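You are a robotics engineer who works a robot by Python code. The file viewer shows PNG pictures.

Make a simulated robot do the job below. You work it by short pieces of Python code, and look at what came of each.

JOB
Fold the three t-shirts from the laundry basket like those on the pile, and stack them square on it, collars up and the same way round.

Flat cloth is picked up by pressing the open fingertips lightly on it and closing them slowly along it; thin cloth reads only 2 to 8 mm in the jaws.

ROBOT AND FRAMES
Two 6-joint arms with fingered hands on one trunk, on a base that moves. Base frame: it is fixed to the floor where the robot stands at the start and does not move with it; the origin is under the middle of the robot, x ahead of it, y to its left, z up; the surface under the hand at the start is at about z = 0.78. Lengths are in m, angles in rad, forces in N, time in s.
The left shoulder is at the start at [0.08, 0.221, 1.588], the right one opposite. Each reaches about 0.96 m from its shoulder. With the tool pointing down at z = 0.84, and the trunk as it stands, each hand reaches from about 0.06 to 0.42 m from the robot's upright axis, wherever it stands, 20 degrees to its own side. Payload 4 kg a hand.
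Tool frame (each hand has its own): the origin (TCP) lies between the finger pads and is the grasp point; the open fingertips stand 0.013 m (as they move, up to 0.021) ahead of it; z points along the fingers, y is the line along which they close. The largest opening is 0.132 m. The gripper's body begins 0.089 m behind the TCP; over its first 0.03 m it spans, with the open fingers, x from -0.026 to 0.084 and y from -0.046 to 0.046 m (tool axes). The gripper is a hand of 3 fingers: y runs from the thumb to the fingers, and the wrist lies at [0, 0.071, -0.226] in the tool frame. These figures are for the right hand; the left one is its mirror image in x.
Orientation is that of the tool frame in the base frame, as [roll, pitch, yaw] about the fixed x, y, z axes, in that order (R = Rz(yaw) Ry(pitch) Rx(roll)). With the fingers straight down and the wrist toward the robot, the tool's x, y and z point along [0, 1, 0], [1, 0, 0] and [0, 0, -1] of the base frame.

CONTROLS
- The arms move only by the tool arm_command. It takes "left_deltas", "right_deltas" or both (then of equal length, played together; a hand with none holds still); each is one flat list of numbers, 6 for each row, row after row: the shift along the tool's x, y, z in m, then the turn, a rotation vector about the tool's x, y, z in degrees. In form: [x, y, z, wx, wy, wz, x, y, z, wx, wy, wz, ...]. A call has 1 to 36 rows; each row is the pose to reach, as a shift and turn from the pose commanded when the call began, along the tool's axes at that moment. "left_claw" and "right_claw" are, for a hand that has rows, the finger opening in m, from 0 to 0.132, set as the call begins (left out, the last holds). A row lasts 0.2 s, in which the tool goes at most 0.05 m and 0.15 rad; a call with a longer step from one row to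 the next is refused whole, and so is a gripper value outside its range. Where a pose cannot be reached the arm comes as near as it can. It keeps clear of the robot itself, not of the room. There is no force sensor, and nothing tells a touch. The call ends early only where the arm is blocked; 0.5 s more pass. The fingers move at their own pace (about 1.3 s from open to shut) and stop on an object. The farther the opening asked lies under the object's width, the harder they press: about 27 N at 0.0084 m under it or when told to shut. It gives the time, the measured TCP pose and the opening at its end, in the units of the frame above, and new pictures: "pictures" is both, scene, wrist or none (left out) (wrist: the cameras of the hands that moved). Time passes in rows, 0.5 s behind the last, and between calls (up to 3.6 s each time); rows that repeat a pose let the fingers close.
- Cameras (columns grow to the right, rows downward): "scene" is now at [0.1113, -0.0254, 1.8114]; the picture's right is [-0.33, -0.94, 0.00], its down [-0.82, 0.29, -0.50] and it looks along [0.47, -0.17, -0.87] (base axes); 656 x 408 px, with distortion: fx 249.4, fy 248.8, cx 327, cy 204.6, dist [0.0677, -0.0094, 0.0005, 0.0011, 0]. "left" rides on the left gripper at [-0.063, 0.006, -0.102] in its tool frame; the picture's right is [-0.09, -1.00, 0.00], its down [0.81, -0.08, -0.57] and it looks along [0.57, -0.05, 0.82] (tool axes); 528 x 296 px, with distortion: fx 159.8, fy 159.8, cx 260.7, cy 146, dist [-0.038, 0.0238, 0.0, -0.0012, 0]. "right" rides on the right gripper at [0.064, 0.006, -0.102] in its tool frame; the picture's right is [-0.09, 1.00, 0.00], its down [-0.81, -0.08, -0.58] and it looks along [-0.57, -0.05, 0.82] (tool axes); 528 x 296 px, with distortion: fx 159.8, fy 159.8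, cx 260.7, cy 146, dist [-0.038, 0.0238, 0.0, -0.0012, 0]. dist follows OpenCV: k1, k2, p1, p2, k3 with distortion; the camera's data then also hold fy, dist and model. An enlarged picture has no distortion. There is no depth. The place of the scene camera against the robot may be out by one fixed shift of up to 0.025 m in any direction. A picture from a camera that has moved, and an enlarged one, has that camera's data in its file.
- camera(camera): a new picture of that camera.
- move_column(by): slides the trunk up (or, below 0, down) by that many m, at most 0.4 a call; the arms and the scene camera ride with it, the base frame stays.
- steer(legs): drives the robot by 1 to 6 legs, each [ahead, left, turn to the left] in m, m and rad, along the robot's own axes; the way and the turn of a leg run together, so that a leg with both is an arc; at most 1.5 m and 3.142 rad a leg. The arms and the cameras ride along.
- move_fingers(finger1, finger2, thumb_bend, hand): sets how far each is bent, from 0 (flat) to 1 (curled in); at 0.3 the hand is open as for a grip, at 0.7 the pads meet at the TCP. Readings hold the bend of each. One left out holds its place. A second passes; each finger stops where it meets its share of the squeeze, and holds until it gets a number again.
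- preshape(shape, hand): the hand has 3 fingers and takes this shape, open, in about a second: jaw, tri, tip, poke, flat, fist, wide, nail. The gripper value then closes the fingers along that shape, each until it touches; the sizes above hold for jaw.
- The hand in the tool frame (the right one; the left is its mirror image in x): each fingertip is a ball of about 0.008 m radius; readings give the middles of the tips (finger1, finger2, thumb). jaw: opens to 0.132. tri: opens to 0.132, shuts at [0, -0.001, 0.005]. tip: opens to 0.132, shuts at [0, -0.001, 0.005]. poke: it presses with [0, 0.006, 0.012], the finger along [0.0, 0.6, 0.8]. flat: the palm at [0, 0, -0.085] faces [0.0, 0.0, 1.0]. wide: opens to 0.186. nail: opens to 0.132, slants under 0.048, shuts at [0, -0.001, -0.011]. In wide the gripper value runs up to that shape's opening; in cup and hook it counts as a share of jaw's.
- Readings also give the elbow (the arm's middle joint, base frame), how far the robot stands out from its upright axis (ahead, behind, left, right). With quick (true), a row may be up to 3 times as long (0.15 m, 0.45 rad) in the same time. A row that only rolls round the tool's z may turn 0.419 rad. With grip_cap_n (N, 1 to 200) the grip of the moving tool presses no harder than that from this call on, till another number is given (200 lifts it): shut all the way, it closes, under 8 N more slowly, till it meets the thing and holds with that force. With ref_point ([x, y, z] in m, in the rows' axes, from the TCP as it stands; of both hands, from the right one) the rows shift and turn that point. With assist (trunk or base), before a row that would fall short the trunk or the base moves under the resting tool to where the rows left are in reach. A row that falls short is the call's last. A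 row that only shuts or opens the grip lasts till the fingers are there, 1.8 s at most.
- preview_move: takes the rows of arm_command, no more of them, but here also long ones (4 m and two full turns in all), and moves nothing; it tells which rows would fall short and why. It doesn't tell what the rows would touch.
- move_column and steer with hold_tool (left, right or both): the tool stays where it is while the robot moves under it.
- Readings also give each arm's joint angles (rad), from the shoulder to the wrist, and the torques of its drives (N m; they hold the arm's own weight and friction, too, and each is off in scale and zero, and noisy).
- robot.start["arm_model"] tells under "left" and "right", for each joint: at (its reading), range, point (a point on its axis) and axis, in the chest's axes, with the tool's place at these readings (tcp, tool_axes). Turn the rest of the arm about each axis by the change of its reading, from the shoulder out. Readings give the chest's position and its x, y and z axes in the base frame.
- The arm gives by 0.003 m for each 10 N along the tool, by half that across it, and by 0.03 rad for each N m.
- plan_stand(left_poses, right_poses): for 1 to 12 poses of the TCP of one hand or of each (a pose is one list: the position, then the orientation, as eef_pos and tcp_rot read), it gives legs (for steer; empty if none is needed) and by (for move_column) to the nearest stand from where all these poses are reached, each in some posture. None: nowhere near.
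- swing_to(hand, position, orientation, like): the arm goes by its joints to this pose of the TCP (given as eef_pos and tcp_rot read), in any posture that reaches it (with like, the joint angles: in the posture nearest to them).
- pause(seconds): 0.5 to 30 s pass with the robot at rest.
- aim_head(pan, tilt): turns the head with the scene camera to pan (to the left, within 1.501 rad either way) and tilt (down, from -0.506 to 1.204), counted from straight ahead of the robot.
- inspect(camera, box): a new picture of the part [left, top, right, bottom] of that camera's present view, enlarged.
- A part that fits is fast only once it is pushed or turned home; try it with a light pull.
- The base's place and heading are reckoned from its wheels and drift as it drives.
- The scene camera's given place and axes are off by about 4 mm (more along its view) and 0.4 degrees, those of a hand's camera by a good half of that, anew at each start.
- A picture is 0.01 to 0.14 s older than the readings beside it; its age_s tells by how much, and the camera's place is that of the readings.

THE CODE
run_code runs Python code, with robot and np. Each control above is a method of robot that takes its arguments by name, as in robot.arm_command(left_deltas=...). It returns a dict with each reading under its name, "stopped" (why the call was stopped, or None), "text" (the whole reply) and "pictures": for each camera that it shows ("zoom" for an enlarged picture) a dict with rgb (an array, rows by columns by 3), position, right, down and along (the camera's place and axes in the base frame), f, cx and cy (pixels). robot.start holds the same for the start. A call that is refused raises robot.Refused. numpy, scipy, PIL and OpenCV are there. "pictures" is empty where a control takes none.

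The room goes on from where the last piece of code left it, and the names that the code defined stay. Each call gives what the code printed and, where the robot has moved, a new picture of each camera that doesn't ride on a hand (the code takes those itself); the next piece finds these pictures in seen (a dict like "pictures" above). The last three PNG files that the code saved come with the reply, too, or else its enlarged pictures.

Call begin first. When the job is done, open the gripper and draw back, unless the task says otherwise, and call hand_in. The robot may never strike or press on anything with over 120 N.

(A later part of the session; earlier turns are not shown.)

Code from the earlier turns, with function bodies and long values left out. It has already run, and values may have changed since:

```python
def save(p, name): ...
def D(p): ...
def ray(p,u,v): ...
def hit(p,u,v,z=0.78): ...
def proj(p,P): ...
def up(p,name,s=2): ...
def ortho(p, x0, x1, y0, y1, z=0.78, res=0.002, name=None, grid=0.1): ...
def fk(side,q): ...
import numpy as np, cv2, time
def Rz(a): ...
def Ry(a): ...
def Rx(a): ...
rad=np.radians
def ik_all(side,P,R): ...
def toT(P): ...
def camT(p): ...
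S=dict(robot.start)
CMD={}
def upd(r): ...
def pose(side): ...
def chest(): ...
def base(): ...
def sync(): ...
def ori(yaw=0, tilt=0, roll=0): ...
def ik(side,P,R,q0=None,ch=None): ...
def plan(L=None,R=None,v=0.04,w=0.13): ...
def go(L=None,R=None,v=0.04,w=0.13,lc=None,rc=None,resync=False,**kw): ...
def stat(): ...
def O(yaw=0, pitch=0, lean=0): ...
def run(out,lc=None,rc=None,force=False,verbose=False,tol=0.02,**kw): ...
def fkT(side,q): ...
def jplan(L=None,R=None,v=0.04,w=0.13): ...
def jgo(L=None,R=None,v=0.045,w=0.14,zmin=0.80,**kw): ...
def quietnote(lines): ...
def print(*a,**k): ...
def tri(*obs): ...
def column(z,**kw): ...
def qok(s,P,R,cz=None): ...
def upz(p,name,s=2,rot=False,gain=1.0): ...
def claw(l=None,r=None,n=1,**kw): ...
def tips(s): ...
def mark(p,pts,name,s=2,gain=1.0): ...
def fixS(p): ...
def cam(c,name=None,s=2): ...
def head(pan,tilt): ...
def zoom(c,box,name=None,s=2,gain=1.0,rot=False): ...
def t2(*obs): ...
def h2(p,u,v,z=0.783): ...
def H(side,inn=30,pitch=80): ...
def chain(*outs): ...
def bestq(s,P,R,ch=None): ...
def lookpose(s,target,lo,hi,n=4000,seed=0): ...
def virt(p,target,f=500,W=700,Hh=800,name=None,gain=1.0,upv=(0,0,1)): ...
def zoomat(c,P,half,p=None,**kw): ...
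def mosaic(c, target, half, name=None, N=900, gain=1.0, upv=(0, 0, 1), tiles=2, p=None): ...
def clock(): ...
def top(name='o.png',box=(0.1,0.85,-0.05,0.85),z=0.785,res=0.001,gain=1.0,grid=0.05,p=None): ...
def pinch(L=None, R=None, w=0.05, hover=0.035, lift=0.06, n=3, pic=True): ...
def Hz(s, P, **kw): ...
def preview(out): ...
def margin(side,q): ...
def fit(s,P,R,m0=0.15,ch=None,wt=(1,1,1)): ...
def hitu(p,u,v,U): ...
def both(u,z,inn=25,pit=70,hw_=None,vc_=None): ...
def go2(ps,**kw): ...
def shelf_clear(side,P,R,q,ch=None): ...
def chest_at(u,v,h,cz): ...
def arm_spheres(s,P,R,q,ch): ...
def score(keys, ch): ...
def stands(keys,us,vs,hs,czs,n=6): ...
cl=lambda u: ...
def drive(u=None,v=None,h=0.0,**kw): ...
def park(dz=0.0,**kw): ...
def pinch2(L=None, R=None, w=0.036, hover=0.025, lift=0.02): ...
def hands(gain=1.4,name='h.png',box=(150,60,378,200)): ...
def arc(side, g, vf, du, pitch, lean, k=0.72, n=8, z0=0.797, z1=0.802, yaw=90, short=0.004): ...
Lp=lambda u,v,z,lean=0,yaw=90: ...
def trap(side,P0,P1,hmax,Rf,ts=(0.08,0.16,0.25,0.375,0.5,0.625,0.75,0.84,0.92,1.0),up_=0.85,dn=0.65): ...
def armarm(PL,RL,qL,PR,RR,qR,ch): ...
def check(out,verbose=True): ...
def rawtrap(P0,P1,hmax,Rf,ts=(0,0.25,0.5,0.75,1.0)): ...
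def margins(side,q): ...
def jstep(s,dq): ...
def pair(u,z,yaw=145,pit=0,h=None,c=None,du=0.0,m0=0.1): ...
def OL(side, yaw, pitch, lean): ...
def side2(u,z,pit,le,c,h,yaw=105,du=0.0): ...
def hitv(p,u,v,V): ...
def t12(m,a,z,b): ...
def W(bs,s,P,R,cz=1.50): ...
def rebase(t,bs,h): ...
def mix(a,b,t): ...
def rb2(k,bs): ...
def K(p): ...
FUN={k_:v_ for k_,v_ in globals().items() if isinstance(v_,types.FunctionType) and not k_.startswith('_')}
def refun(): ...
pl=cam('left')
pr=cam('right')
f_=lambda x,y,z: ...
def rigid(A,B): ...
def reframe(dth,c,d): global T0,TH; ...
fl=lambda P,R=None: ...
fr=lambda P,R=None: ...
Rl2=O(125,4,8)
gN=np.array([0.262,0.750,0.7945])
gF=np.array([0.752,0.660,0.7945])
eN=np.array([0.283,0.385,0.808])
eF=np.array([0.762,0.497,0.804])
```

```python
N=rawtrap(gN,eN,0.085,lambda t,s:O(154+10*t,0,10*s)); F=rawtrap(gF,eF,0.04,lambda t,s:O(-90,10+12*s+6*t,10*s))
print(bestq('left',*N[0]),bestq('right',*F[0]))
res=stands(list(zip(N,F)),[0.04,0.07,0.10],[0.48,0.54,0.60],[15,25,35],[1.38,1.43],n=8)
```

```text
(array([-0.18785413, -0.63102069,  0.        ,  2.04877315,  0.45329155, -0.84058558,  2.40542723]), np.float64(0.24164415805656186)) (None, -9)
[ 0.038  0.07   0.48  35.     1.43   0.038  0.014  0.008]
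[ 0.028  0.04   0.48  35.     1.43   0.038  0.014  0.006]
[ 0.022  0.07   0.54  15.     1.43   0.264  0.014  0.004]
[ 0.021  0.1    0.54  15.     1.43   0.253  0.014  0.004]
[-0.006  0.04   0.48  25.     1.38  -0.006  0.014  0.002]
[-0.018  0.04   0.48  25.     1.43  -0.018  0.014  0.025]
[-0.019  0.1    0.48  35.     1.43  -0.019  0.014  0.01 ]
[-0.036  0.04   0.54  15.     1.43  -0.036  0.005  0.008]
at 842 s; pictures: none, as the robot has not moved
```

```python
chS=chest_at(0.07,0.54,rad(15),1.43)
for le in (0,-15,-25):
  for dy in (10,-25):
    N=rawtrap(gN,eN,0.085,lambda t,s:O(154+dy*t,0,le*t)); F=rawtrap(gF,eF,0.04,lambda t,s:O(-90,10+12*s+6*t,10*s+5*t))
    print(le,dy,[np.round(score([k],chS),2).tolist() for k in zip(N,F)])
```

```text
0 10 [[0.26, 0.01, 0.27], [0.16, 0.03, 0.16], [0.33, 0.03, 0.08], [0.45, 0.03, 0.02], [0.34, 0.02, 0.03]]
0 -25 [[0.26, 0.01, 0.27], [-0.12, 0.03, 0.16], [0.12, 0.03, 0.08], [0.17, 0.03, 0.03], [0.19, 0.02, 0.02]]
-15 10 [[0.26, 0.01, 0.27], [0.07, 0.03, 0.17], [0.31, 0.03, 0.1], [0.51, 0.03, 0.05], [0.42, 0.02, 0.05]]
-15 -25 [[0.26, 0.01, 0.27], [-0.04, 0.03, 0.17], [0.04, 0.03, 0.1], [0.13, 0.03, 0.05], [0.14, 0.02, 0.05]]
-25 10 [[0.26, 0.01, 0.27], [-0.01, 0.03, 0.17], [0.3, 0.03, 0.11], [0.49, 0.03, 0.06], [0.46, 0.02, 0.07]]
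-25 -25 [[0.26, 0.01, 0.27], [0.05, 0.03, 0.17], [-0.05, 0.03, 0.11], [0.05, 0.03, 0.06], [0.01, 0.02, 0.07]]
at 842 s; pictures: none, as the robot has not moved
```

```python
drive(0.07,0.54,base()[2]); print(base())
RN=O(154,0,3); oN=(-0.9,0.44)
jgo(L=fit('left',gN+[-0.016,0.008,0.12],RN,m0=0.1),R=fit('right',[0.54,0.52,0.93],O(-90,35)),lc=0.036,rc=0.036)
go(L=[fit('left',gN+[-0.016,0.008,0.05],RN,m0=0.05),None],R=[([0.70,0.66,0.84],O(-90,25)),(gF+[0,0.018,0.022],O(-90,12))],v=0.045,verbose=True)
pl=cam('left'); pr=cam('right')
mark(pl,[[*gN[:2],0.785],[0.255,0.777,0.785]],'l.png',gain=1.3); mark(pr,[[*gF[:2],0.785],[0.789,0.682,0.785]],'r.png',gain=2);
```

```text
[0.06919808 0.53958654 0.26401378]
  left: n=12 margin -0.24 (j2, row 5) shelf 0.135 (row 11) jump 0.13 BAD
  right: n=12 margin -0.04 (j2, row 4) shelf 0.070 (row 6) jump 0.12 BAD
Traceback (most recent call last):
  File "code190", line 3, in <module>
    jgo(L=fit('left',gN+[-0.016,0.008,0.12],RN,m0=0.1),R=fit('right',[0.54,0.52,0.93],O(-90,35)),lc=0.036,rc=0.036)
    ~~~^^^^^^^^^^^^^^^^^^^^^^^^^^^^^^^^^^^^^^^^^^^^^^^^^^^^^^^^^^^^^^^^^^^^^^^^^^^^^^^^^^^^^^^^^^^^^^^^^^^^^^^^^^^^
  File "code9", line 49, in jgo
    return run(o,**kw)
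  File "code9", line 3, in run
    if not check(out,verbose) and not force: raise RuntimeError('path check failed')
                                             ^^^^^^^^^^^^^^^^^^^^^^^^^^^^^^^^^^^^^^^
RuntimeError: path check failed
at 843 s; pictures: scene
```

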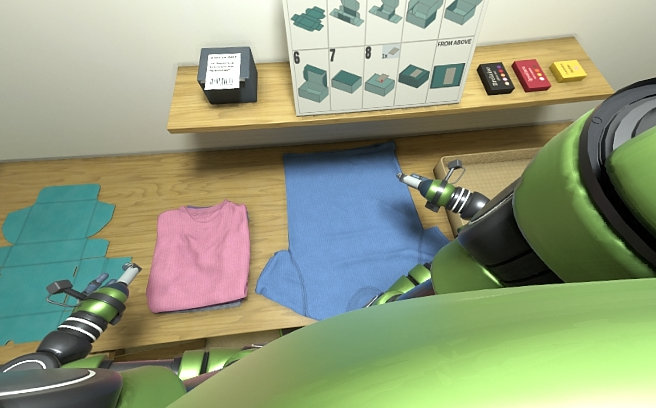

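```python
jgo(L=fit('left',[0.40,0.88,0.94],O(130,15)),R=fit('right',[0.60,0.38,0.94],O(-90,38)),lc=0.036,rc=0.036)
go(L=[fit('left',[0.30,0.76,0.90],RN,m0=0.1),fit('left',gN+[-0.016,0.008,0.05],RN,m0=0.05)],R=[([0.70,0.64,0.84],O(-90,25)),(gF+[0,0.018,0.022],O(-90,12))],v=0.045,verbose=True)
pl=cam('left'); pr=cam('right')
mark(pl,[[*gN[:2],0.785],[0.255,0.777,0.785]],'l.png',gain=1.3); mark(pr,[[*gF[:2],0.785],[0.789,0.682,0.785]],'r.png',gain=2);
```

```text
left: n=9 margin 0.00 (j2, row 2) shelf 0.068 (row 8) jump 0.19 
  right: n=9 margin 0.23 (j2, row 0) shelf 0.013 (row 7) jump 0.36 
  arm-arm 0.206 row 6 
NOTE ["left hand out of reach, approached as far as the arm can: row 2 (row 2: the arm would meet the robot's body; short by 0.012 m and 0.035 rad)"]
STOPPED None
left [0.3755 0.8546 0.9318] err [0.1295 0.0966 0.0873] ang 0.394 w 0.0354 q [ 0.32 -0.4   0.    2.28  0.78 -1.53  1.82]
right [0.6278 0.4555 0.9115] err [-0.1242 -0.2225  0.095 ] ang 0.364 w 0.0369 q [ 0.15 -0.2   0.    2.01  0.68 -1.25  1.43]
base [0.069 0.54  0.264] chest z 1.434 t 845.9
Traceback (most recent call last):
  File "code191", line 2, in <module>
    go(L=[fit('left',[0.30,0.76,0.90],RN,m0=0.1),fit('left',gN+[-0.016,0.008,0.05],RN,m0=0.05)],R=[([0.70,0.64,0.84],O(-90,25)),(gF+[0,0.018,0.022],O(-90,12))],v=0.045,verbose=True)
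    ~~^^^^^^^^^^^^^^^^^^^^^^^^^^^^^^^^^^^^^^^^^^^^^^^^^^^^^^^^^^^^^^^^^^^^^^^^^^^^^^^^^^^^^^^^^^^^^^^^^^^^^^^^^^^^^^^^^^^^^^^^^^^^^^^^^^^^^^^^^^^^^^^^^^^^^^^^^^^^^^^^^^^^^^^^^^^^^^^
  File "code6", line 94, in go
    return run(plan(L,R,v,w),lc,rc,**kw)
  File "code9", line 20, in run
    print('STOPPED',r['stopped']); stat(); sync(); raise RuntimeError('stopped')
                                                   ^^^^^^^^^^^^^^^^^^^^^^^^^^^^^
RuntimeError: stopped
at 846 s; pictures: scene
```

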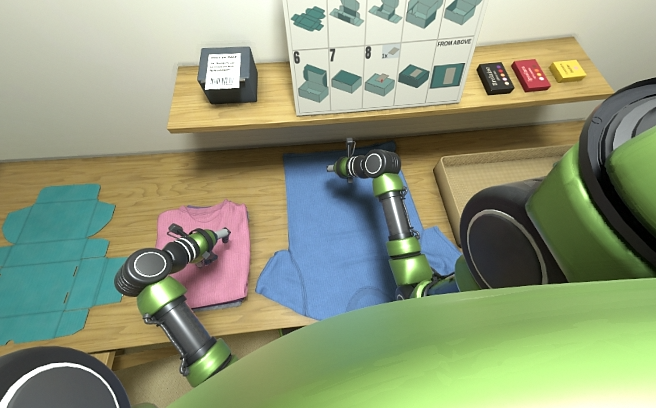

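```python
q=np.array(S['left_joint angles'])
for P,R in [CMD['left'],fit('left',[0.30,0.76,0.90],RN,m0=0.1),(gN+[-0.016,0.008,0.05],RN),(gN+[-0.016,0.008,0.0],RN)]:
    q=ik('left',P,R,q); print(np.round(P,3),q.round(2),margins('left',q).round(2),fk('left',q)[2][3].round(3))
```

```text
[0.376 0.855 0.932] [ 0.33 -0.39  0.    2.27  0.79 -1.53  1.81] [1.54 0.76 0.04 0.3  2.07 0.48 1.19] [-0.024  0.186 -0.362]
[0.3  0.76 0.9 ] [-0.22 -0.64  0.    2.37  0.31 -1.11  2.57] [1.65 0.51 0.26 0.2  2.56 0.89 0.43] [-0.113  0.261 -0.323]
[0.246 0.758 0.844] [-0.21 -0.79  0.    2.26  0.37 -0.87  2.46] [1.66 0.36 0.3  0.31 2.5  1.14 0.54] [-0.159  0.269 -0.29 ]
[0.246 0.758 0.794] [-0.21 -0.75  0.    2.1   0.41 -0.76  2.4 ] [1.66 0.4  0.29 0.47 2.45 1.25 0.61] [-0.148  0.267 -0.3  ]
at 846 s; pictures: none, as the robot has not moved
```

```python
o=plan(L=[([0.44,0.84,0.92],O(135,12)),([0.44,0.72,0.90],O(154,8)),([0.32,0.72,0.88],RN),(gN+[-0.016,0.008,0.05],RN)],R=[None,None,([0.70,0.64,0.84],O(-90,25)),(gF+[0,0.018,0.022],O(-90,12))],v=0.045)
if check(o):
    run(o)
    pl=cam('left'); pr=cam('right')
    mark(pl,[[*gN[:2],0.785],[0.255,0.777,0.785]],'l.png',gain=1.3); mark(pr,[[*gF[:2],0.785],[0.789,0.682,0.785]],'r.png',gain=2);
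```

```text
left: n=13 margin 0.14 (j2, row 0) shelf 0.068 (row 12) jump 0.30 
  right: n=13 margin 0.30 (j2, row 0) shelf 0.012 (row 10) jump 0.26 
  arm-arm 0.165 row 9
at 849 s; pictures: scene, l.png, r.png
```

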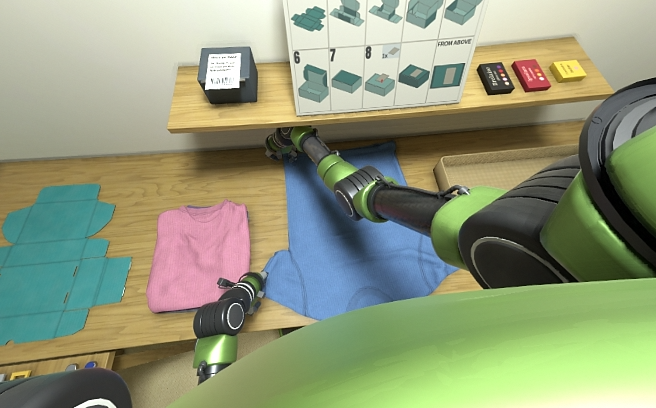

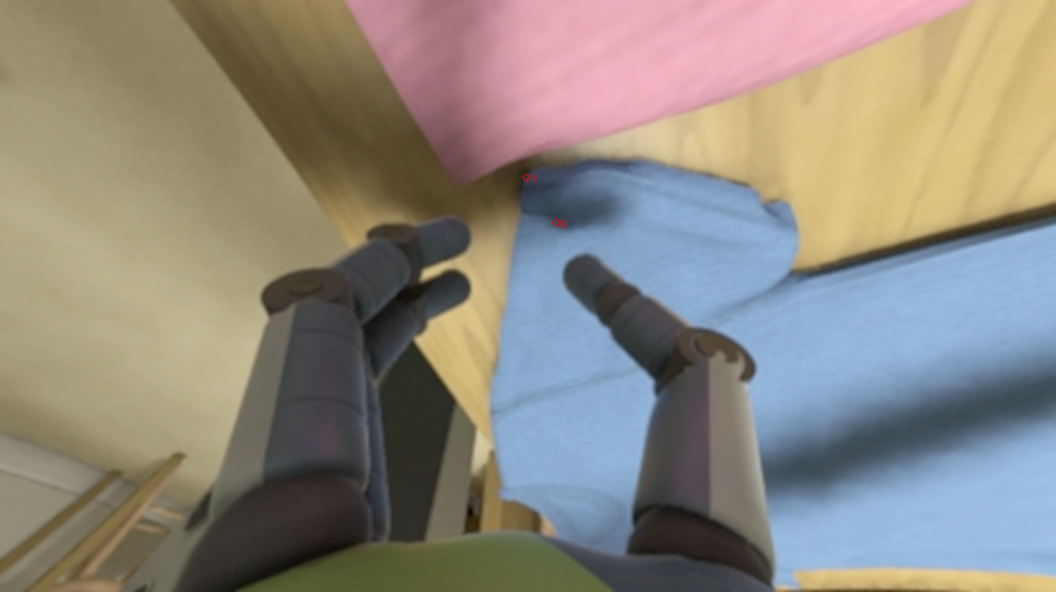

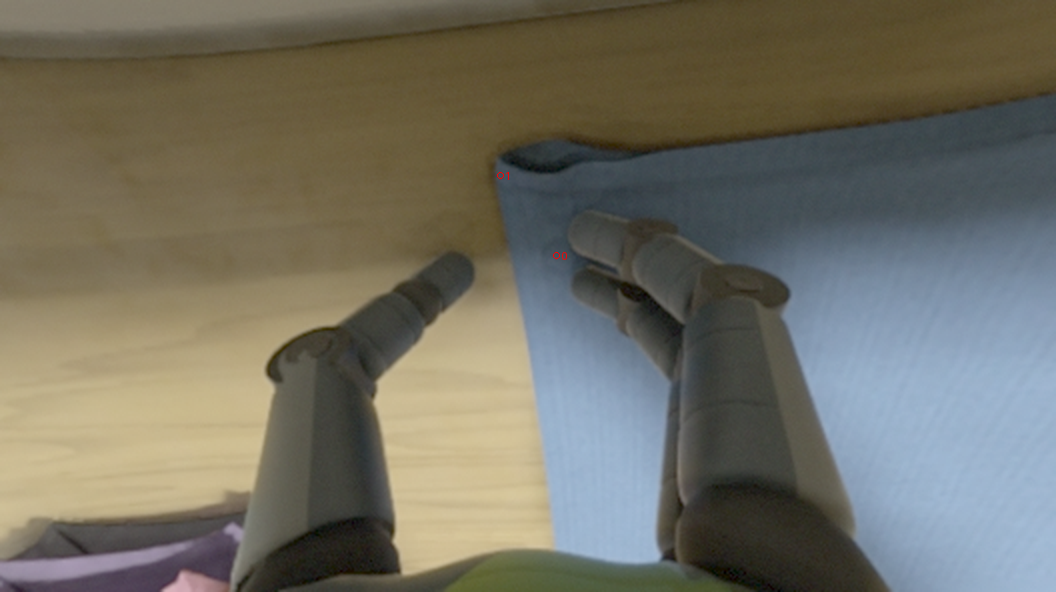

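```python
gN=np.array([0.265,0.751,0.7945]); gF=np.array([0.754,0.662,0.7945])
pinch2(L=(gN,RN,oN),R=(gF,O(-90,10,-3),(0,1)),hover=0.018,lift=0.018)
hands(1.6)
```

```text
left down [0.0033 0.0013 0.002 ] 0.0358
right down [0.0004 0.0005 0.0026] 0.0376
left shut 0.0 [0.71, 0.71, 0.7]
right shut 0.0001 [0.71, 0.7, 0.7]
left up 0.0 [0.71, 0.71, 0.7]
right up 0.0001 [0.73, 0.71, 0.7]
at 854 s; pictures: scene, h.png
```

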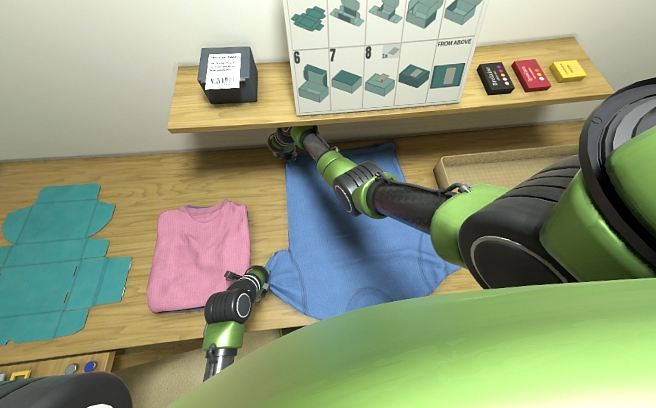

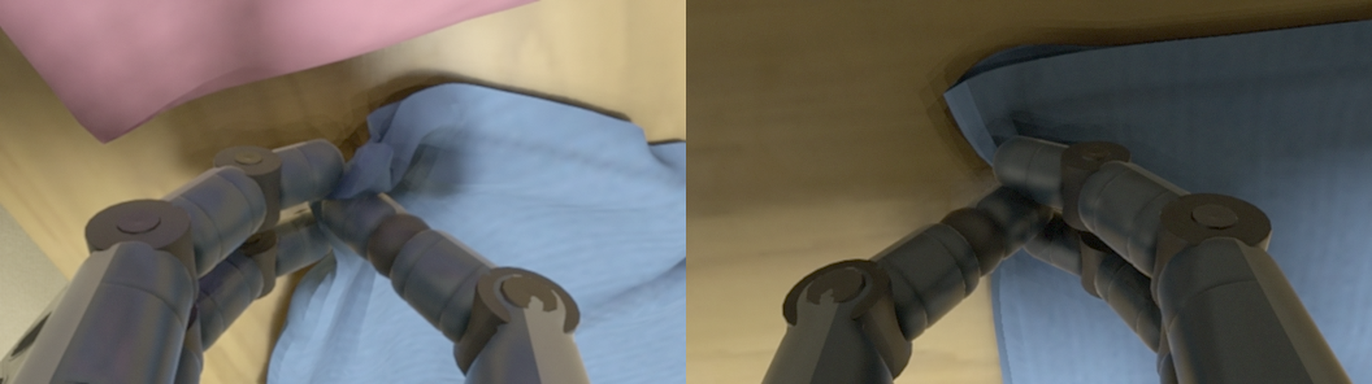

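```python
N=trap('left',[0.265,0.751,0.813],[0.287,0.385,0.808],0.085,lambda t,s:O(154+12*t,0,3-18*t))
F=trap('right',[0.754,0.662,0.808],[0.764,0.500,0.804],0.04,lambda t,s:O(-90,16+9*s,10*s+5*t))
go(L=N,R=F,v=0.033,verbose=True)
top('o.png',box=(0.08,0.86,0.02,0.86),res=0.0008,gain=1.2); hands(1.5)
```

```text
left: n=20 margin -0.13 (j6, row 2) shelf 0.047 (row 0) jump 6.03 BAD
  right: n=20 margin 0.84 (j5, row 19) shelf 0.019 (row 19) jump 0.11 
Traceback (most recent call last):
  File "code195", line 3, in <module>
    go(L=N,R=F,v=0.033,verbose=True)
    ~~^^^^^^^^^^^^^^^^^^^^^^^^^^^^^^
  File "code6", line 94, in go
    return run(plan(L,R,v,w),lc,rc,**kw)
  File "code9", line 3, in run
    if not check(out,verbose) and not force: raise RuntimeError('path check failed')
                                             ^^^^^^^^^^^^^^^^^^^^^^^^^^^^^^^^^^^^^^^
RuntimeError: path check failed
at 854 s; pictures: none, as the robot has not moved
```

```python
def prof(side,pts):
    q=np.array(S[side+'_joint angles']); o=[]
    for P,R in pts:
        q2=ik(side,np.array(P,float),R,q)
        if q2 is None: o.append(None); continue
        q=q2; m,j=margin(side,q); o.append(f'{m:.2f}j{j}/{q[0]:.1f},{q[6]:.1f}')
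    return o
TS=(0,0.08,0.16,0.25,0.375,0.5,0.625,0.75,0.84,0.92,1.0)
for name,Rf in dict(a=lambda t,s:O(154+12*t,0,3-18*t),b=lambda t,s:O(154-45*min(1,3*t),0,3-18*t),c=lambda t,s:O(154-25*s,0,3-18*t),d=lambda t,s:O(154-64*min(1,2*t),0,3+7*s),e=lambda t,s:O(154-20*s,-8*s,3+10*s-12*t)).items():
    print(name,prof('left',rawtrap([0.265,0.751,0.813],[0.287,0.385,0.808],0.085,Rf,ts=TS)))
```

```text
a ['0.34j2/-0.3,2.5', '0.15j6/-0.5,2.9', '-0.13j6/-0.7,3.1', '0.08j6/-0.8,-2.9', '0.25j3/-1.0,-2.7', '0.30j3/-1.2,-2.5', '0.37j3/-1.3,-2.4', '0.52j3/-1.3,-2.2', '0.49j0/-1.4,-2.1', '0.46j0/-1.4,-2.0', '0.43j2/-1.4,-1.9']
b ['0.34j2/-0.3,2.5', '0.36j3/-0.4,2.5', '0.30j3/-0.5,2.4', '0.24j3/-0.6,2.3', '0.27j3/-0.7,2.3', '0.32j3/-0.9,2.4', '0.38j3/-1.0,2.6', '0.37j6/-1.1,2.6', '0.34j6/-1.2,2.7', '0.32j6/-1.2,2.7', '0.32j6/-1.2,2.7']
c ['0.34j2/-0.3,2.5', '0.35j3/-0.4,2.6', '0.29j3/-0.5,2.6', '0.23j3/-0.6,2.6', '0.24j6/-0.8,2.8', '0.06j6/-1.0,2.9', '-0.09j6/-1.1,3.1', '0.13j6/-1.2,-2.9', '0.39j6/-1.3,-2.6', '0.50j2/-1.4,-2.4', '0.44j2/-1.4,-2.2']
d ['0.34j2/-0.3,2.5', '0.35j3/-0.5,2.6', '0.29j3/-0.7,2.6', '0.25j3/-0.8,2.6', '0.29j3/-0.9,2.5', '0.38j3/-1.0,2.4', '0.46j3/-1.1,2.5', '0.44j2/-1.2,2.5', '0.42j2/-1.2,2.5', '0.40j2/-1.3,2.5', '0.38j2/-1.3,2.5']
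e ['0.34j2/-0.3,2.5', '0.25j6/-0.5,2.8', '0.13j6/-0.7,2.9', '0.08j6/-0.8,2.9', '-0.04j6/-1.0,3.0', '-0.12j6/-1.1,-3.1', '-0.03j6/-1.2,-3.0', '0.19j6/-1.3,-2.8', '0.38j6/-1.3,-2.6', '0.44j2/-1.4,-2.4', '0.41j2/-1.4,-2.2']
at 854 s; pictures: none, as the robot has not moved
```

```python
N=trap('left',[0.265,0.751,0.813],[0.287,0.385,0.808],0.085,lambda t,s:O(154-42*min(1,3*t),0,3-16*t))
go(L=N,R=F,v=0.033,verbose=True)
top('o.png',box=(0.08,0.86,0.02,0.86),res=0.0008,gain=1.2); cam('left','l.png'); cam('right','r.png');
```

```text
left: n=20 margin 0.18 (j6, row 19) shelf 0.047 (row 0) jump 0.09 
  right: n=20 margin 0.84 (j5, row 19) shelf 0.019 (row 19) jump 0.11 
  arm-arm 0.041 row 16
at 859 s; pictures: scene, o.png, l.png, r.png
```

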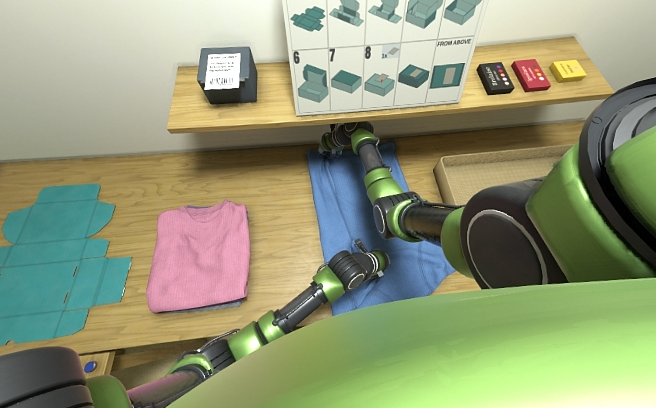

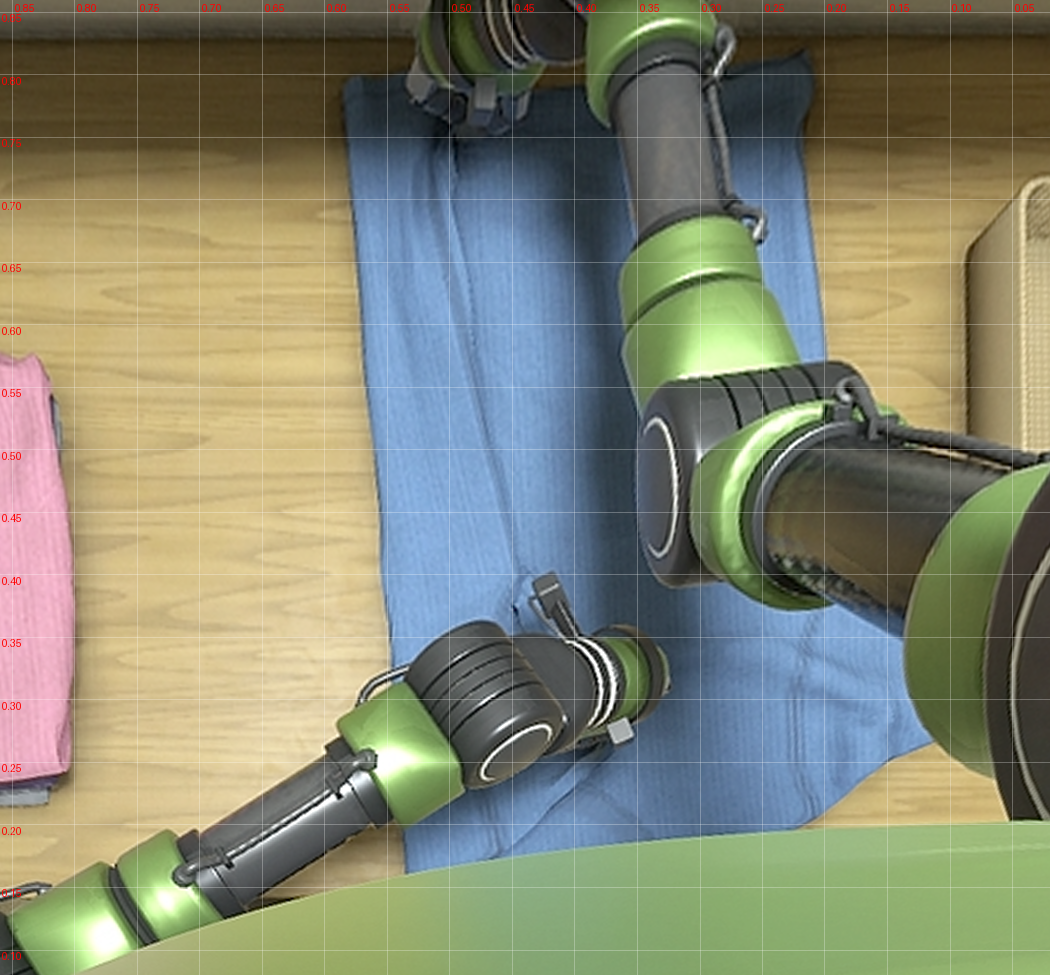

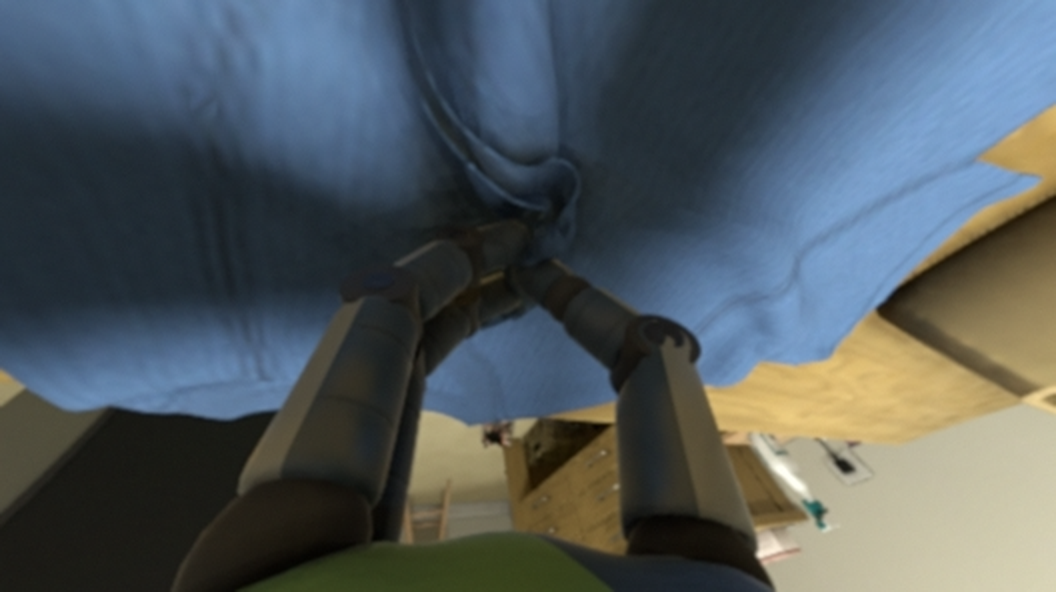

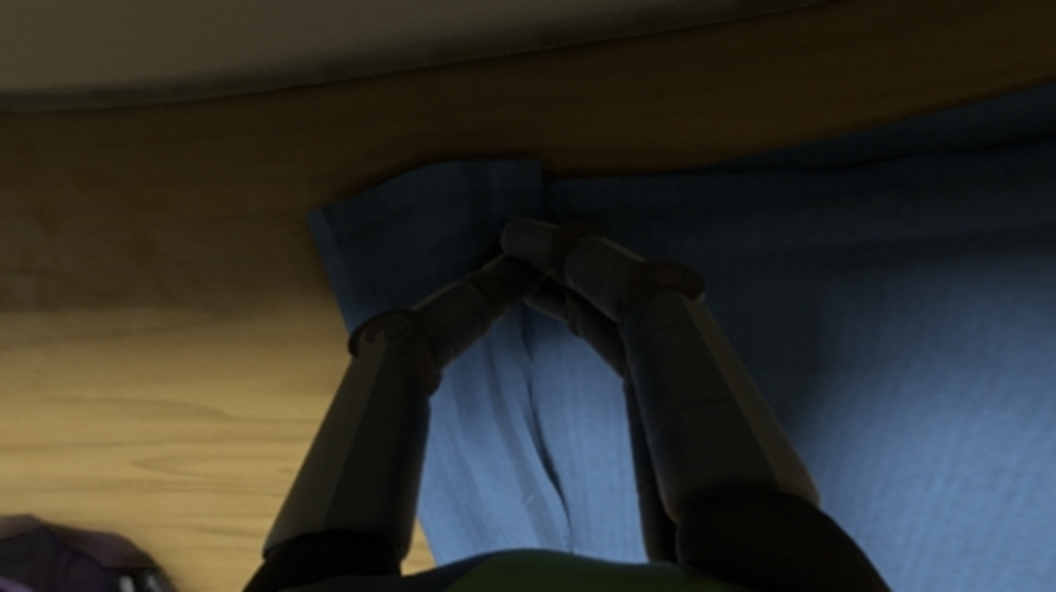

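```python
PN,RN_=CMD['left']; PF,RF_=CMD['right']
go(L=[(PN+[0,-0.002,0],RN_),(PN+[0,-0.004,-0.003],RN_)],R=[(PF+[0.0,-0.015,0.008],RF_),(PF+[0.0,-0.030,0.0],RF_)],v=0.012)
claw(0.03,0.03,n=2)
PN,RN_=CMD['left']; PF,RF_=CMD['right']
go(L=[(PN+[0,-0.005,0.03],RN_),(PN+[0.03,0.10,0.08],O(112,3,-10)),([0.40,0.70,0.92],O(130,10))],R=[(PF+[0,-0.005,0.02],RF_),(PF+[-0.01,-0.01,0.03],O(-90,25,5)),None],v=[0.015,0.045,0.045],verbose=True)
go(R=[([0.66,0.40,0.88],O(-90,35,0)),([0.55,0.22,0.96],O(-90,40,0))],L=[([0.45,0.82,0.93],O(125,15)),fit('left',[0.42,0.95,0.98],O(110,35))],v=0.045)
top('o.png',box=(0.08,0.86,0.02,0.86),res=0.0008,gain=1.2);
```

```text
left: n=12 margin 0.12 (j6, row 2) shelf 0.111 (row 0) jump 0.13 
  right: n=12 margin 0.74 (j5, row 2) shelf 0.019 (row 0) jump 0.07 
  arm-arm 0.023 row 3
at 867 s; pictures: scene, o.png
```

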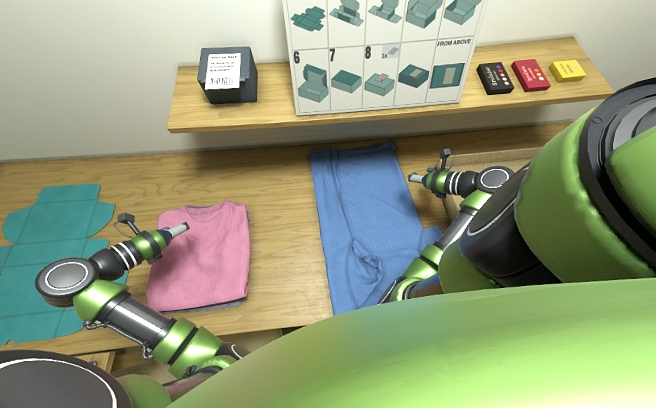

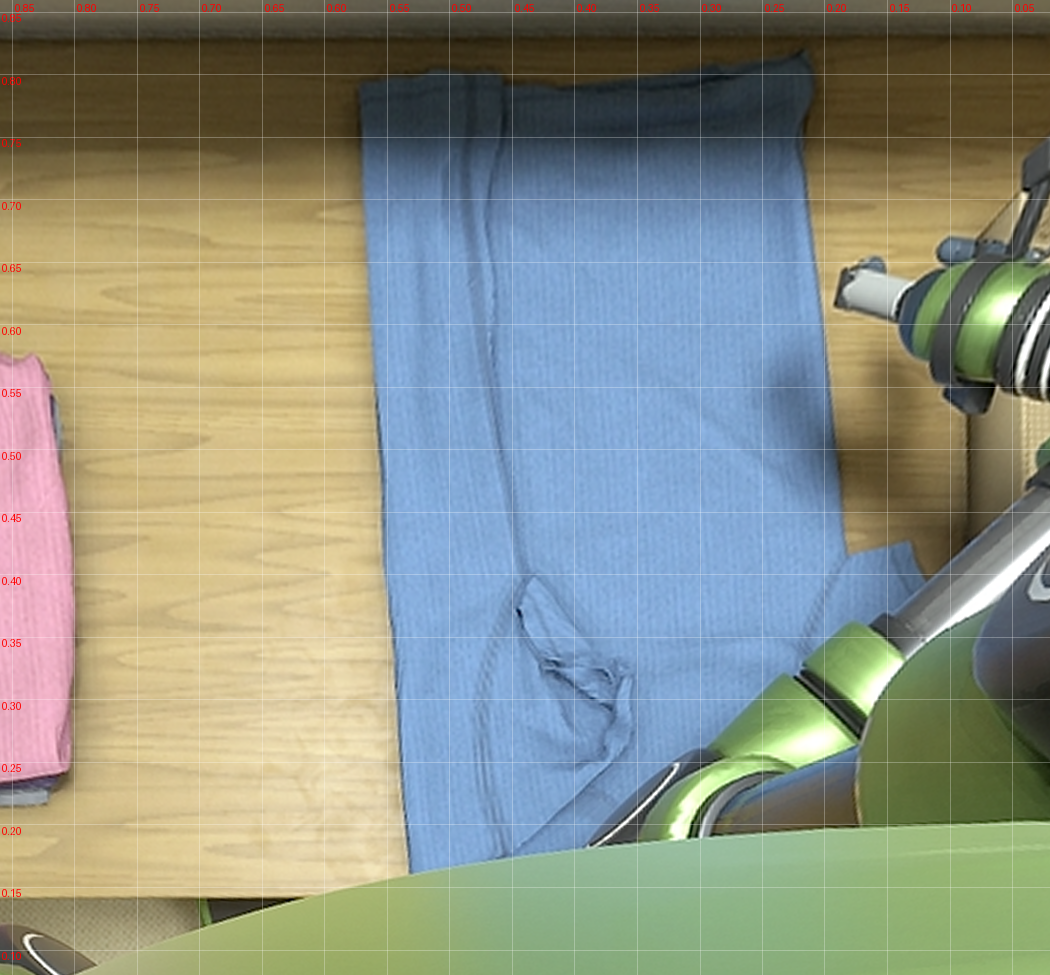

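```python
top('o.png',box=(0.18,0.46,0.28,0.58),z=0.795,res=0.0003,gain=1.1,grid=0.02);
```

```text
at 867 s; pictures: o.png
```

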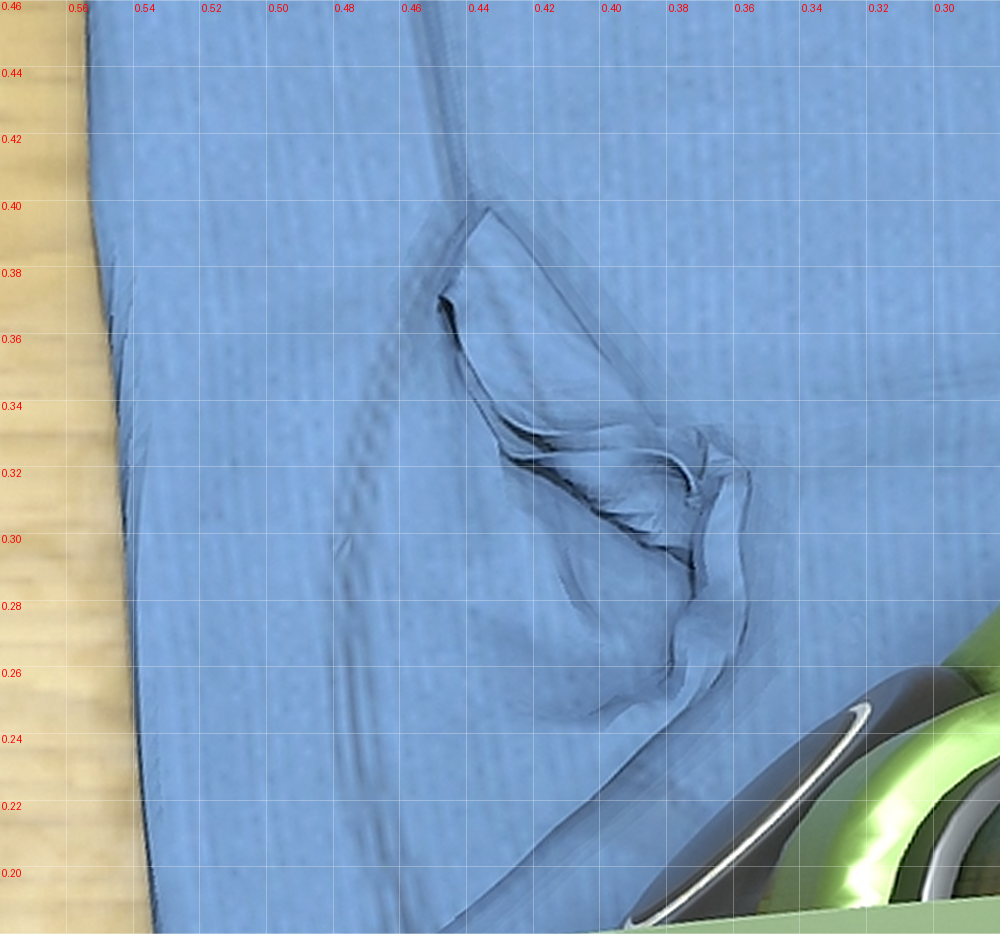

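```python
drive(-0.13,0.48,0.0); print(base())
p=head(0,1.1); top('o0.png',box=(0.10,0.50,0.05,0.65),z=0.79,res=0.0005,gain=1.1);
```

```text
[-0.13100429  0.48233508  0.00601378]
at 871 s; pictures: scene, o0.png
```

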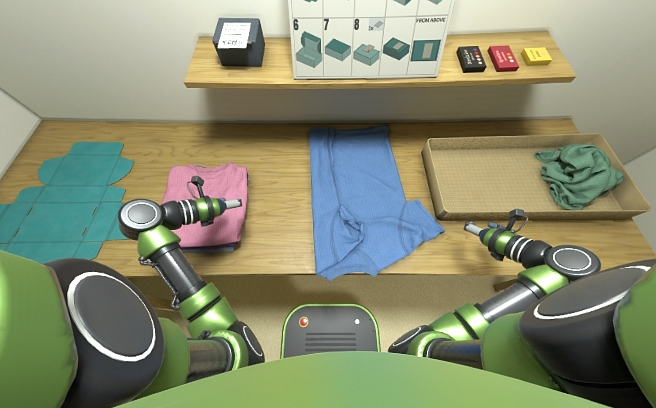

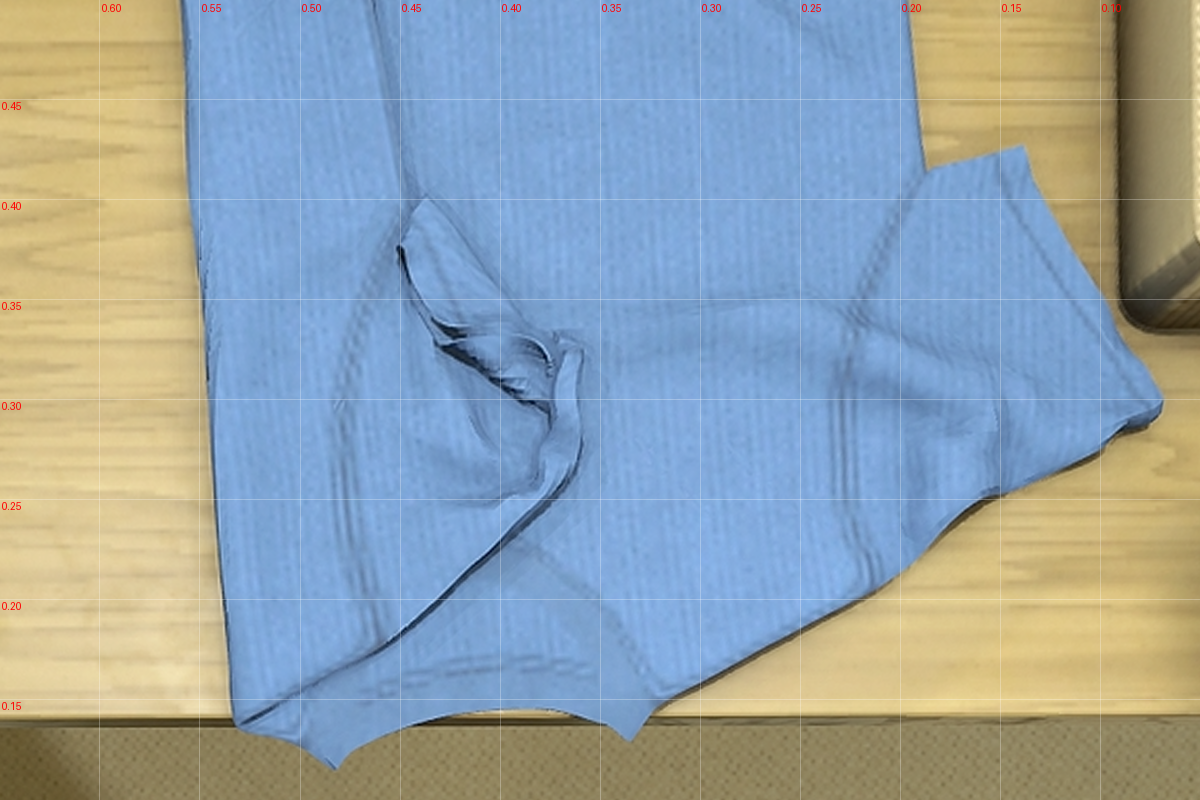

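```python
def stroke(side,P0,P1,R,z,v=0.015,up=0.04):
    k='L' if side=='left' else 'R'; c='lc' if side=='left' else 'rc'
    f=lambda p,zz:fit(side,[p[0],p[1],zz],R,m0=0.05)
    go(**{k:[f(P0,z+up),f(P0,z),f(P1,z),f(P1,z+up)],c:0.0},v=[0.045,0.015,v,0.025])
FUN['stroke']=stroke
Rs=O(-65,8,0)
jgo(R=fit('right',[0.30,0.44,0.88],Rs),rc=0.0)
stroke('right',(0.305,0.462),(0.385,0.345),Rs,0.803)
go(R=fit('right',[0.36,0.15,0.93],O(-80,20)),v=0.045)
top('o0.png',box=(0.10,0.50,0.05,0.65),z=0.79,res=0.0005,gain=1.1);
```

```text
at 879 s; pictures: scene, o0.png
```

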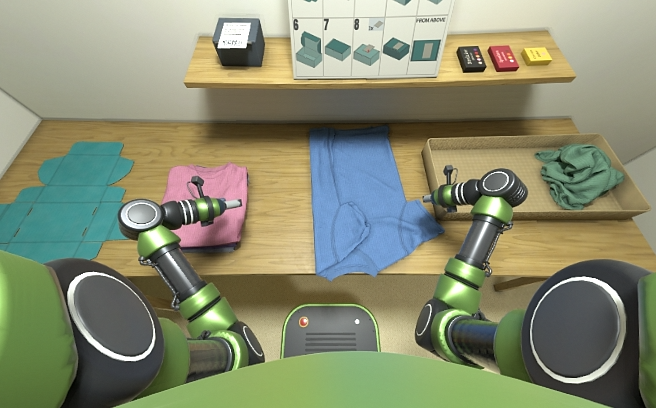

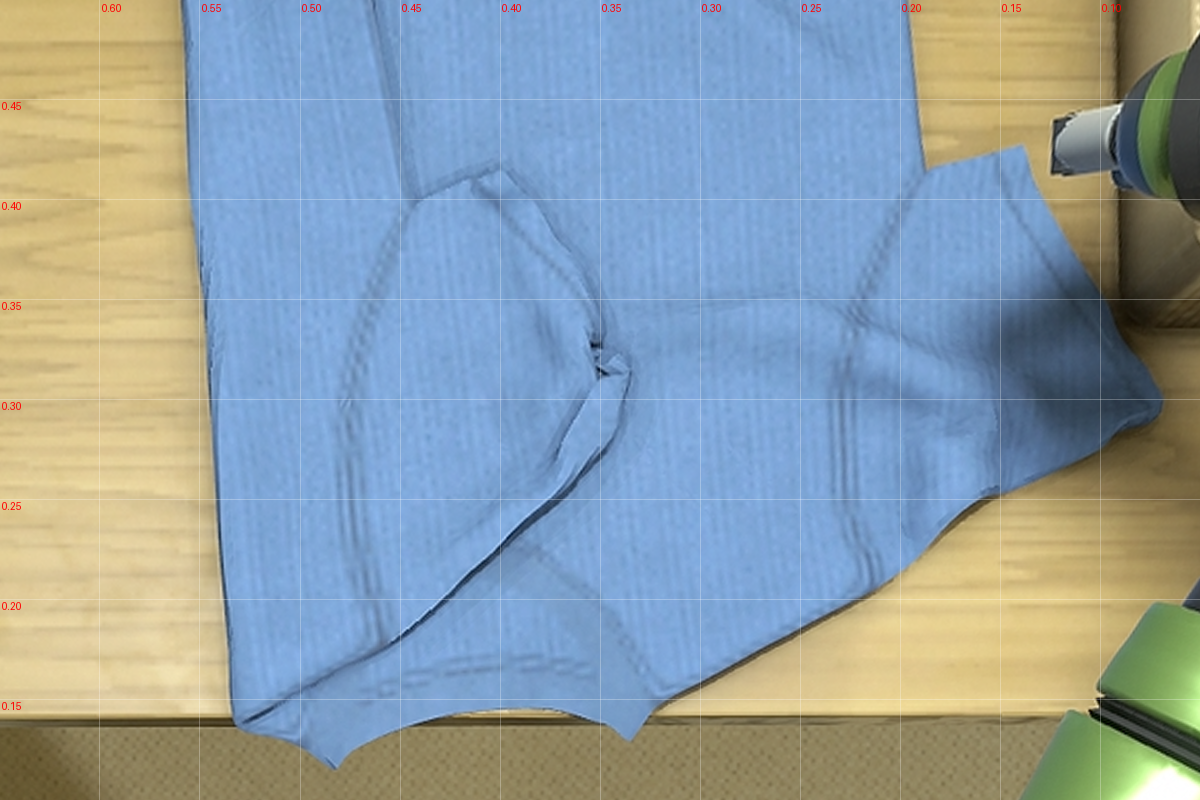

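```python
Rs=O(-100,6,0)
stroke('right',(0.298,0.405),(0.268,0.305),Rs,0.803)
go(R=fit('right',[0.34,0.12,0.95],O(-85,20)),v=0.045)
top('o0.png',box=(0.10,0.86,0.05,0.65),z=0.787,res=0.0007,gain=1.15);
```

```text
at 886 s; pictures: scene, o0.png
```

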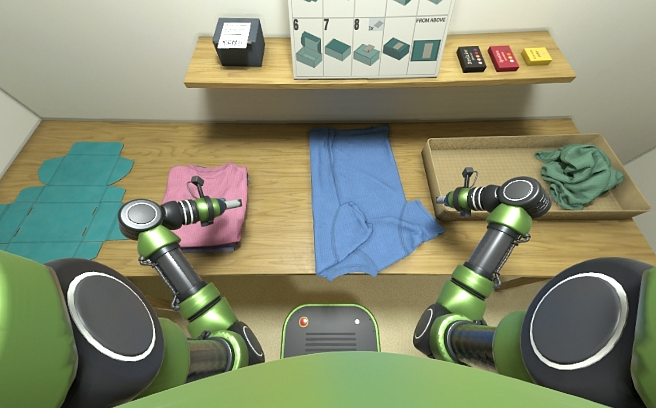

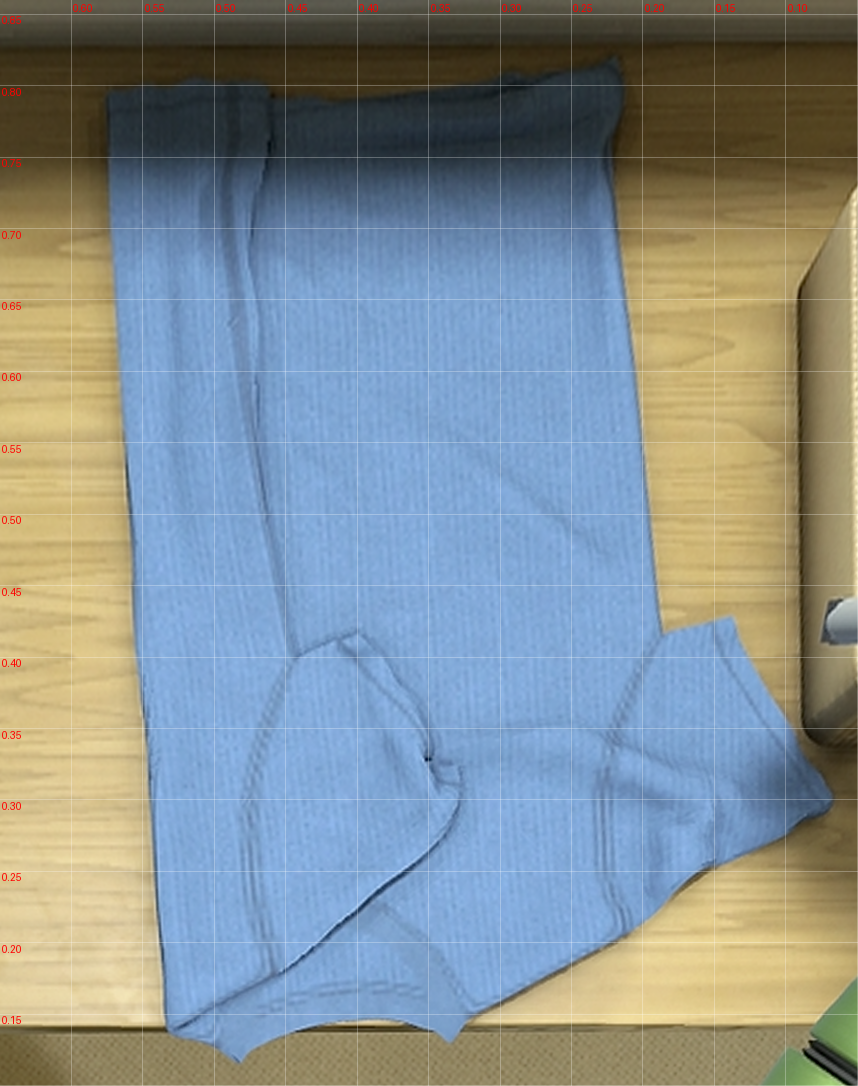

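```python
gN=np.array([0.298,0.094,0.7945]); gF=np.array([0.765,0.243,0.7945])
eN=np.array([0.280,0.440,0.811]); eF=np.array([0.756,0.405,0.804])
RfN=lambda t,s:O(-100+10*t,5-5*t,13*t); RfF=lambda t,s:O(90,10+12*s+6*t,-10*s-5*t)
N=rawtrap(gN,eN,0.085,RfN); F=rawtrap(gF,eF,0.04,RfF)
res=stands(list(zip(F,N)),[0.05,0.08],[0.26,0.31,0.36],[-10,-15,-25],[1.40,1.43],n=8)
```

```text
[  0.062   0.05    0.26  -10.      1.4     0.203   0.005   0.032]
[  0.062   0.05    0.26  -10.      1.43    0.2     0.005   0.057]
[  0.062   0.05    0.26  -15.      1.4     0.252   0.005   0.021]
[  0.062   0.05    0.26  -15.      1.43    0.25    0.005   0.045]
[  0.062   0.05    0.26  -25.      1.43    0.321   0.005   0.023]
[  0.062   0.05    0.31  -15.      1.4     0.109   0.005   0.042]
[  0.062   0.05    0.31  -15.      1.43    0.112   0.005   0.065]
[  0.062   0.05    0.31  -25.      1.4     0.237   0.005   0.021]
at 886 s; pictures: none, as the robot has not moved
```

```python
go(L=fit('left',[0.30,0.72,0.96],O(110,25)),R=fit('right',[0.30,0.14,0.97],O(-100,20)),v=0.045)
drive(0.05,0.28,rad(-15)); stat()
p=head(0.35,1.15); top('o.png',box=(0.08,0.86,0.0,0.65),res=0.0008,gain=1.2);
```

```text
left [0.5197 0.3973 0.9613] err [0. 0. 0.] ang 0.0 w 0.029 q [ 0.33 -0.31  0.    2.27  0.83 -1.54  1.6 ]
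right [ 0.369  -0.1603  0.9715] err [0. 0. 0.] ang 0.0 w 0.0 q [ 0.63 -0.14  0.    2.18  0.88 -1.88  1.37]
base [ 0.043  0.281 -0.261] chest z 1.435 t 890.5
at 892 s; pictures: scene, o.png
```

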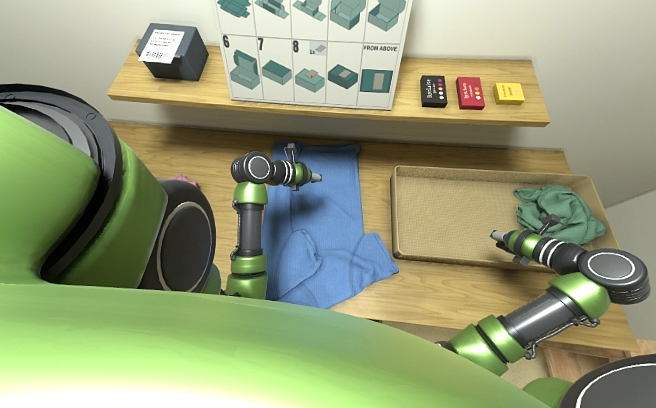

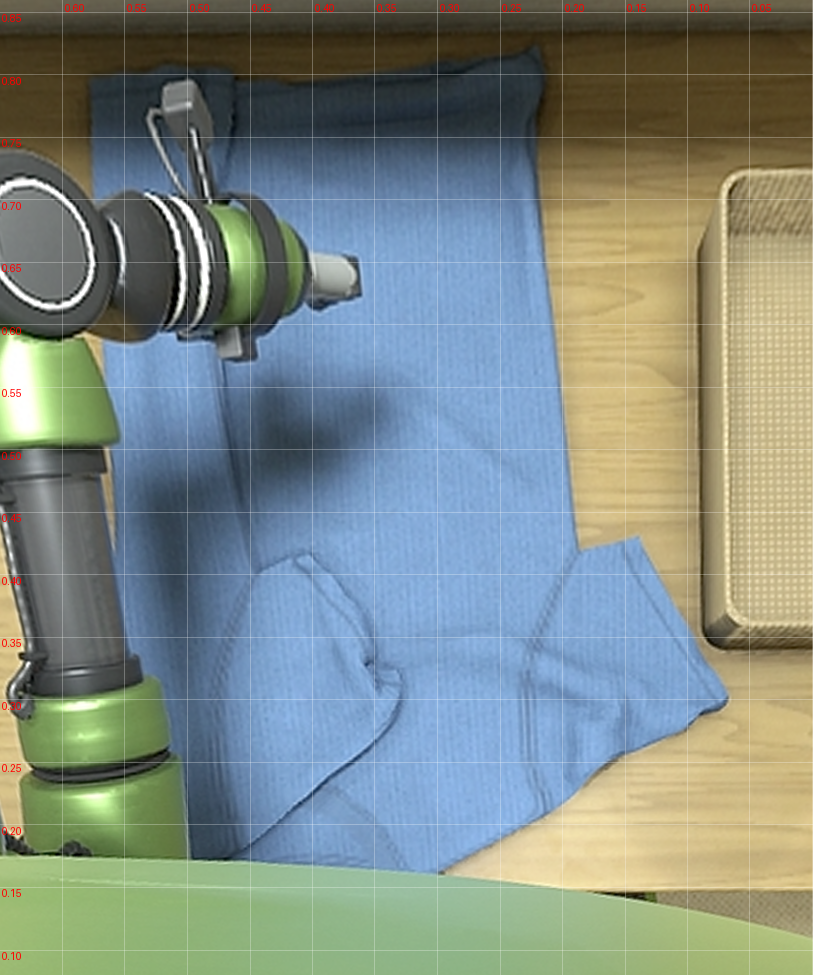

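```python
gN=np.array([0.303,0.094,0.7945]); gF=np.array([0.760,0.242,0.7945]); RN=O(-103,6,0); oN=(-0.22,-0.975)
o=plan(R=[fit('right',[0.42,-0.08,0.95],O(-95,15)),fit('right',[0.40,0.08,0.93],O(-100,10)),fit('right',[0.30,0.08,0.89],RN,m0=0.1),(gN+[-0.004,-0.018,0.045],RN)],
       L=[([0.60,0.33,0.90],O(90,33)),([0.70,0.24,0.84],O(90,25)),(gF+[0,-0.018,0.022],O(90,13)),None],v=0.045)
if check(o):
    run(o,lc=0.036,rc=0.036)
    pl=cam('left'); pr=cam('right')
    mark(pr,[[*gN[:2],0.785],[0.298,0.068,0.785]],'r.png',gain=1.3); mark(pl,[[*gF[:2],0.785],[0.815,0.217,0.785]],'l.png',gain=2);
```

```text
left: n=12 margin 0.19 (j2, row 0) shelf 0.012 (row 7) jump 0.25 
  right: n=12 margin 0.14 (j2, row 11) shelf 0.066 (row 11) jump 0.12 
  arm-arm 0.199 row 6
at 895 s; pictures: scene, r.png, l.png
```

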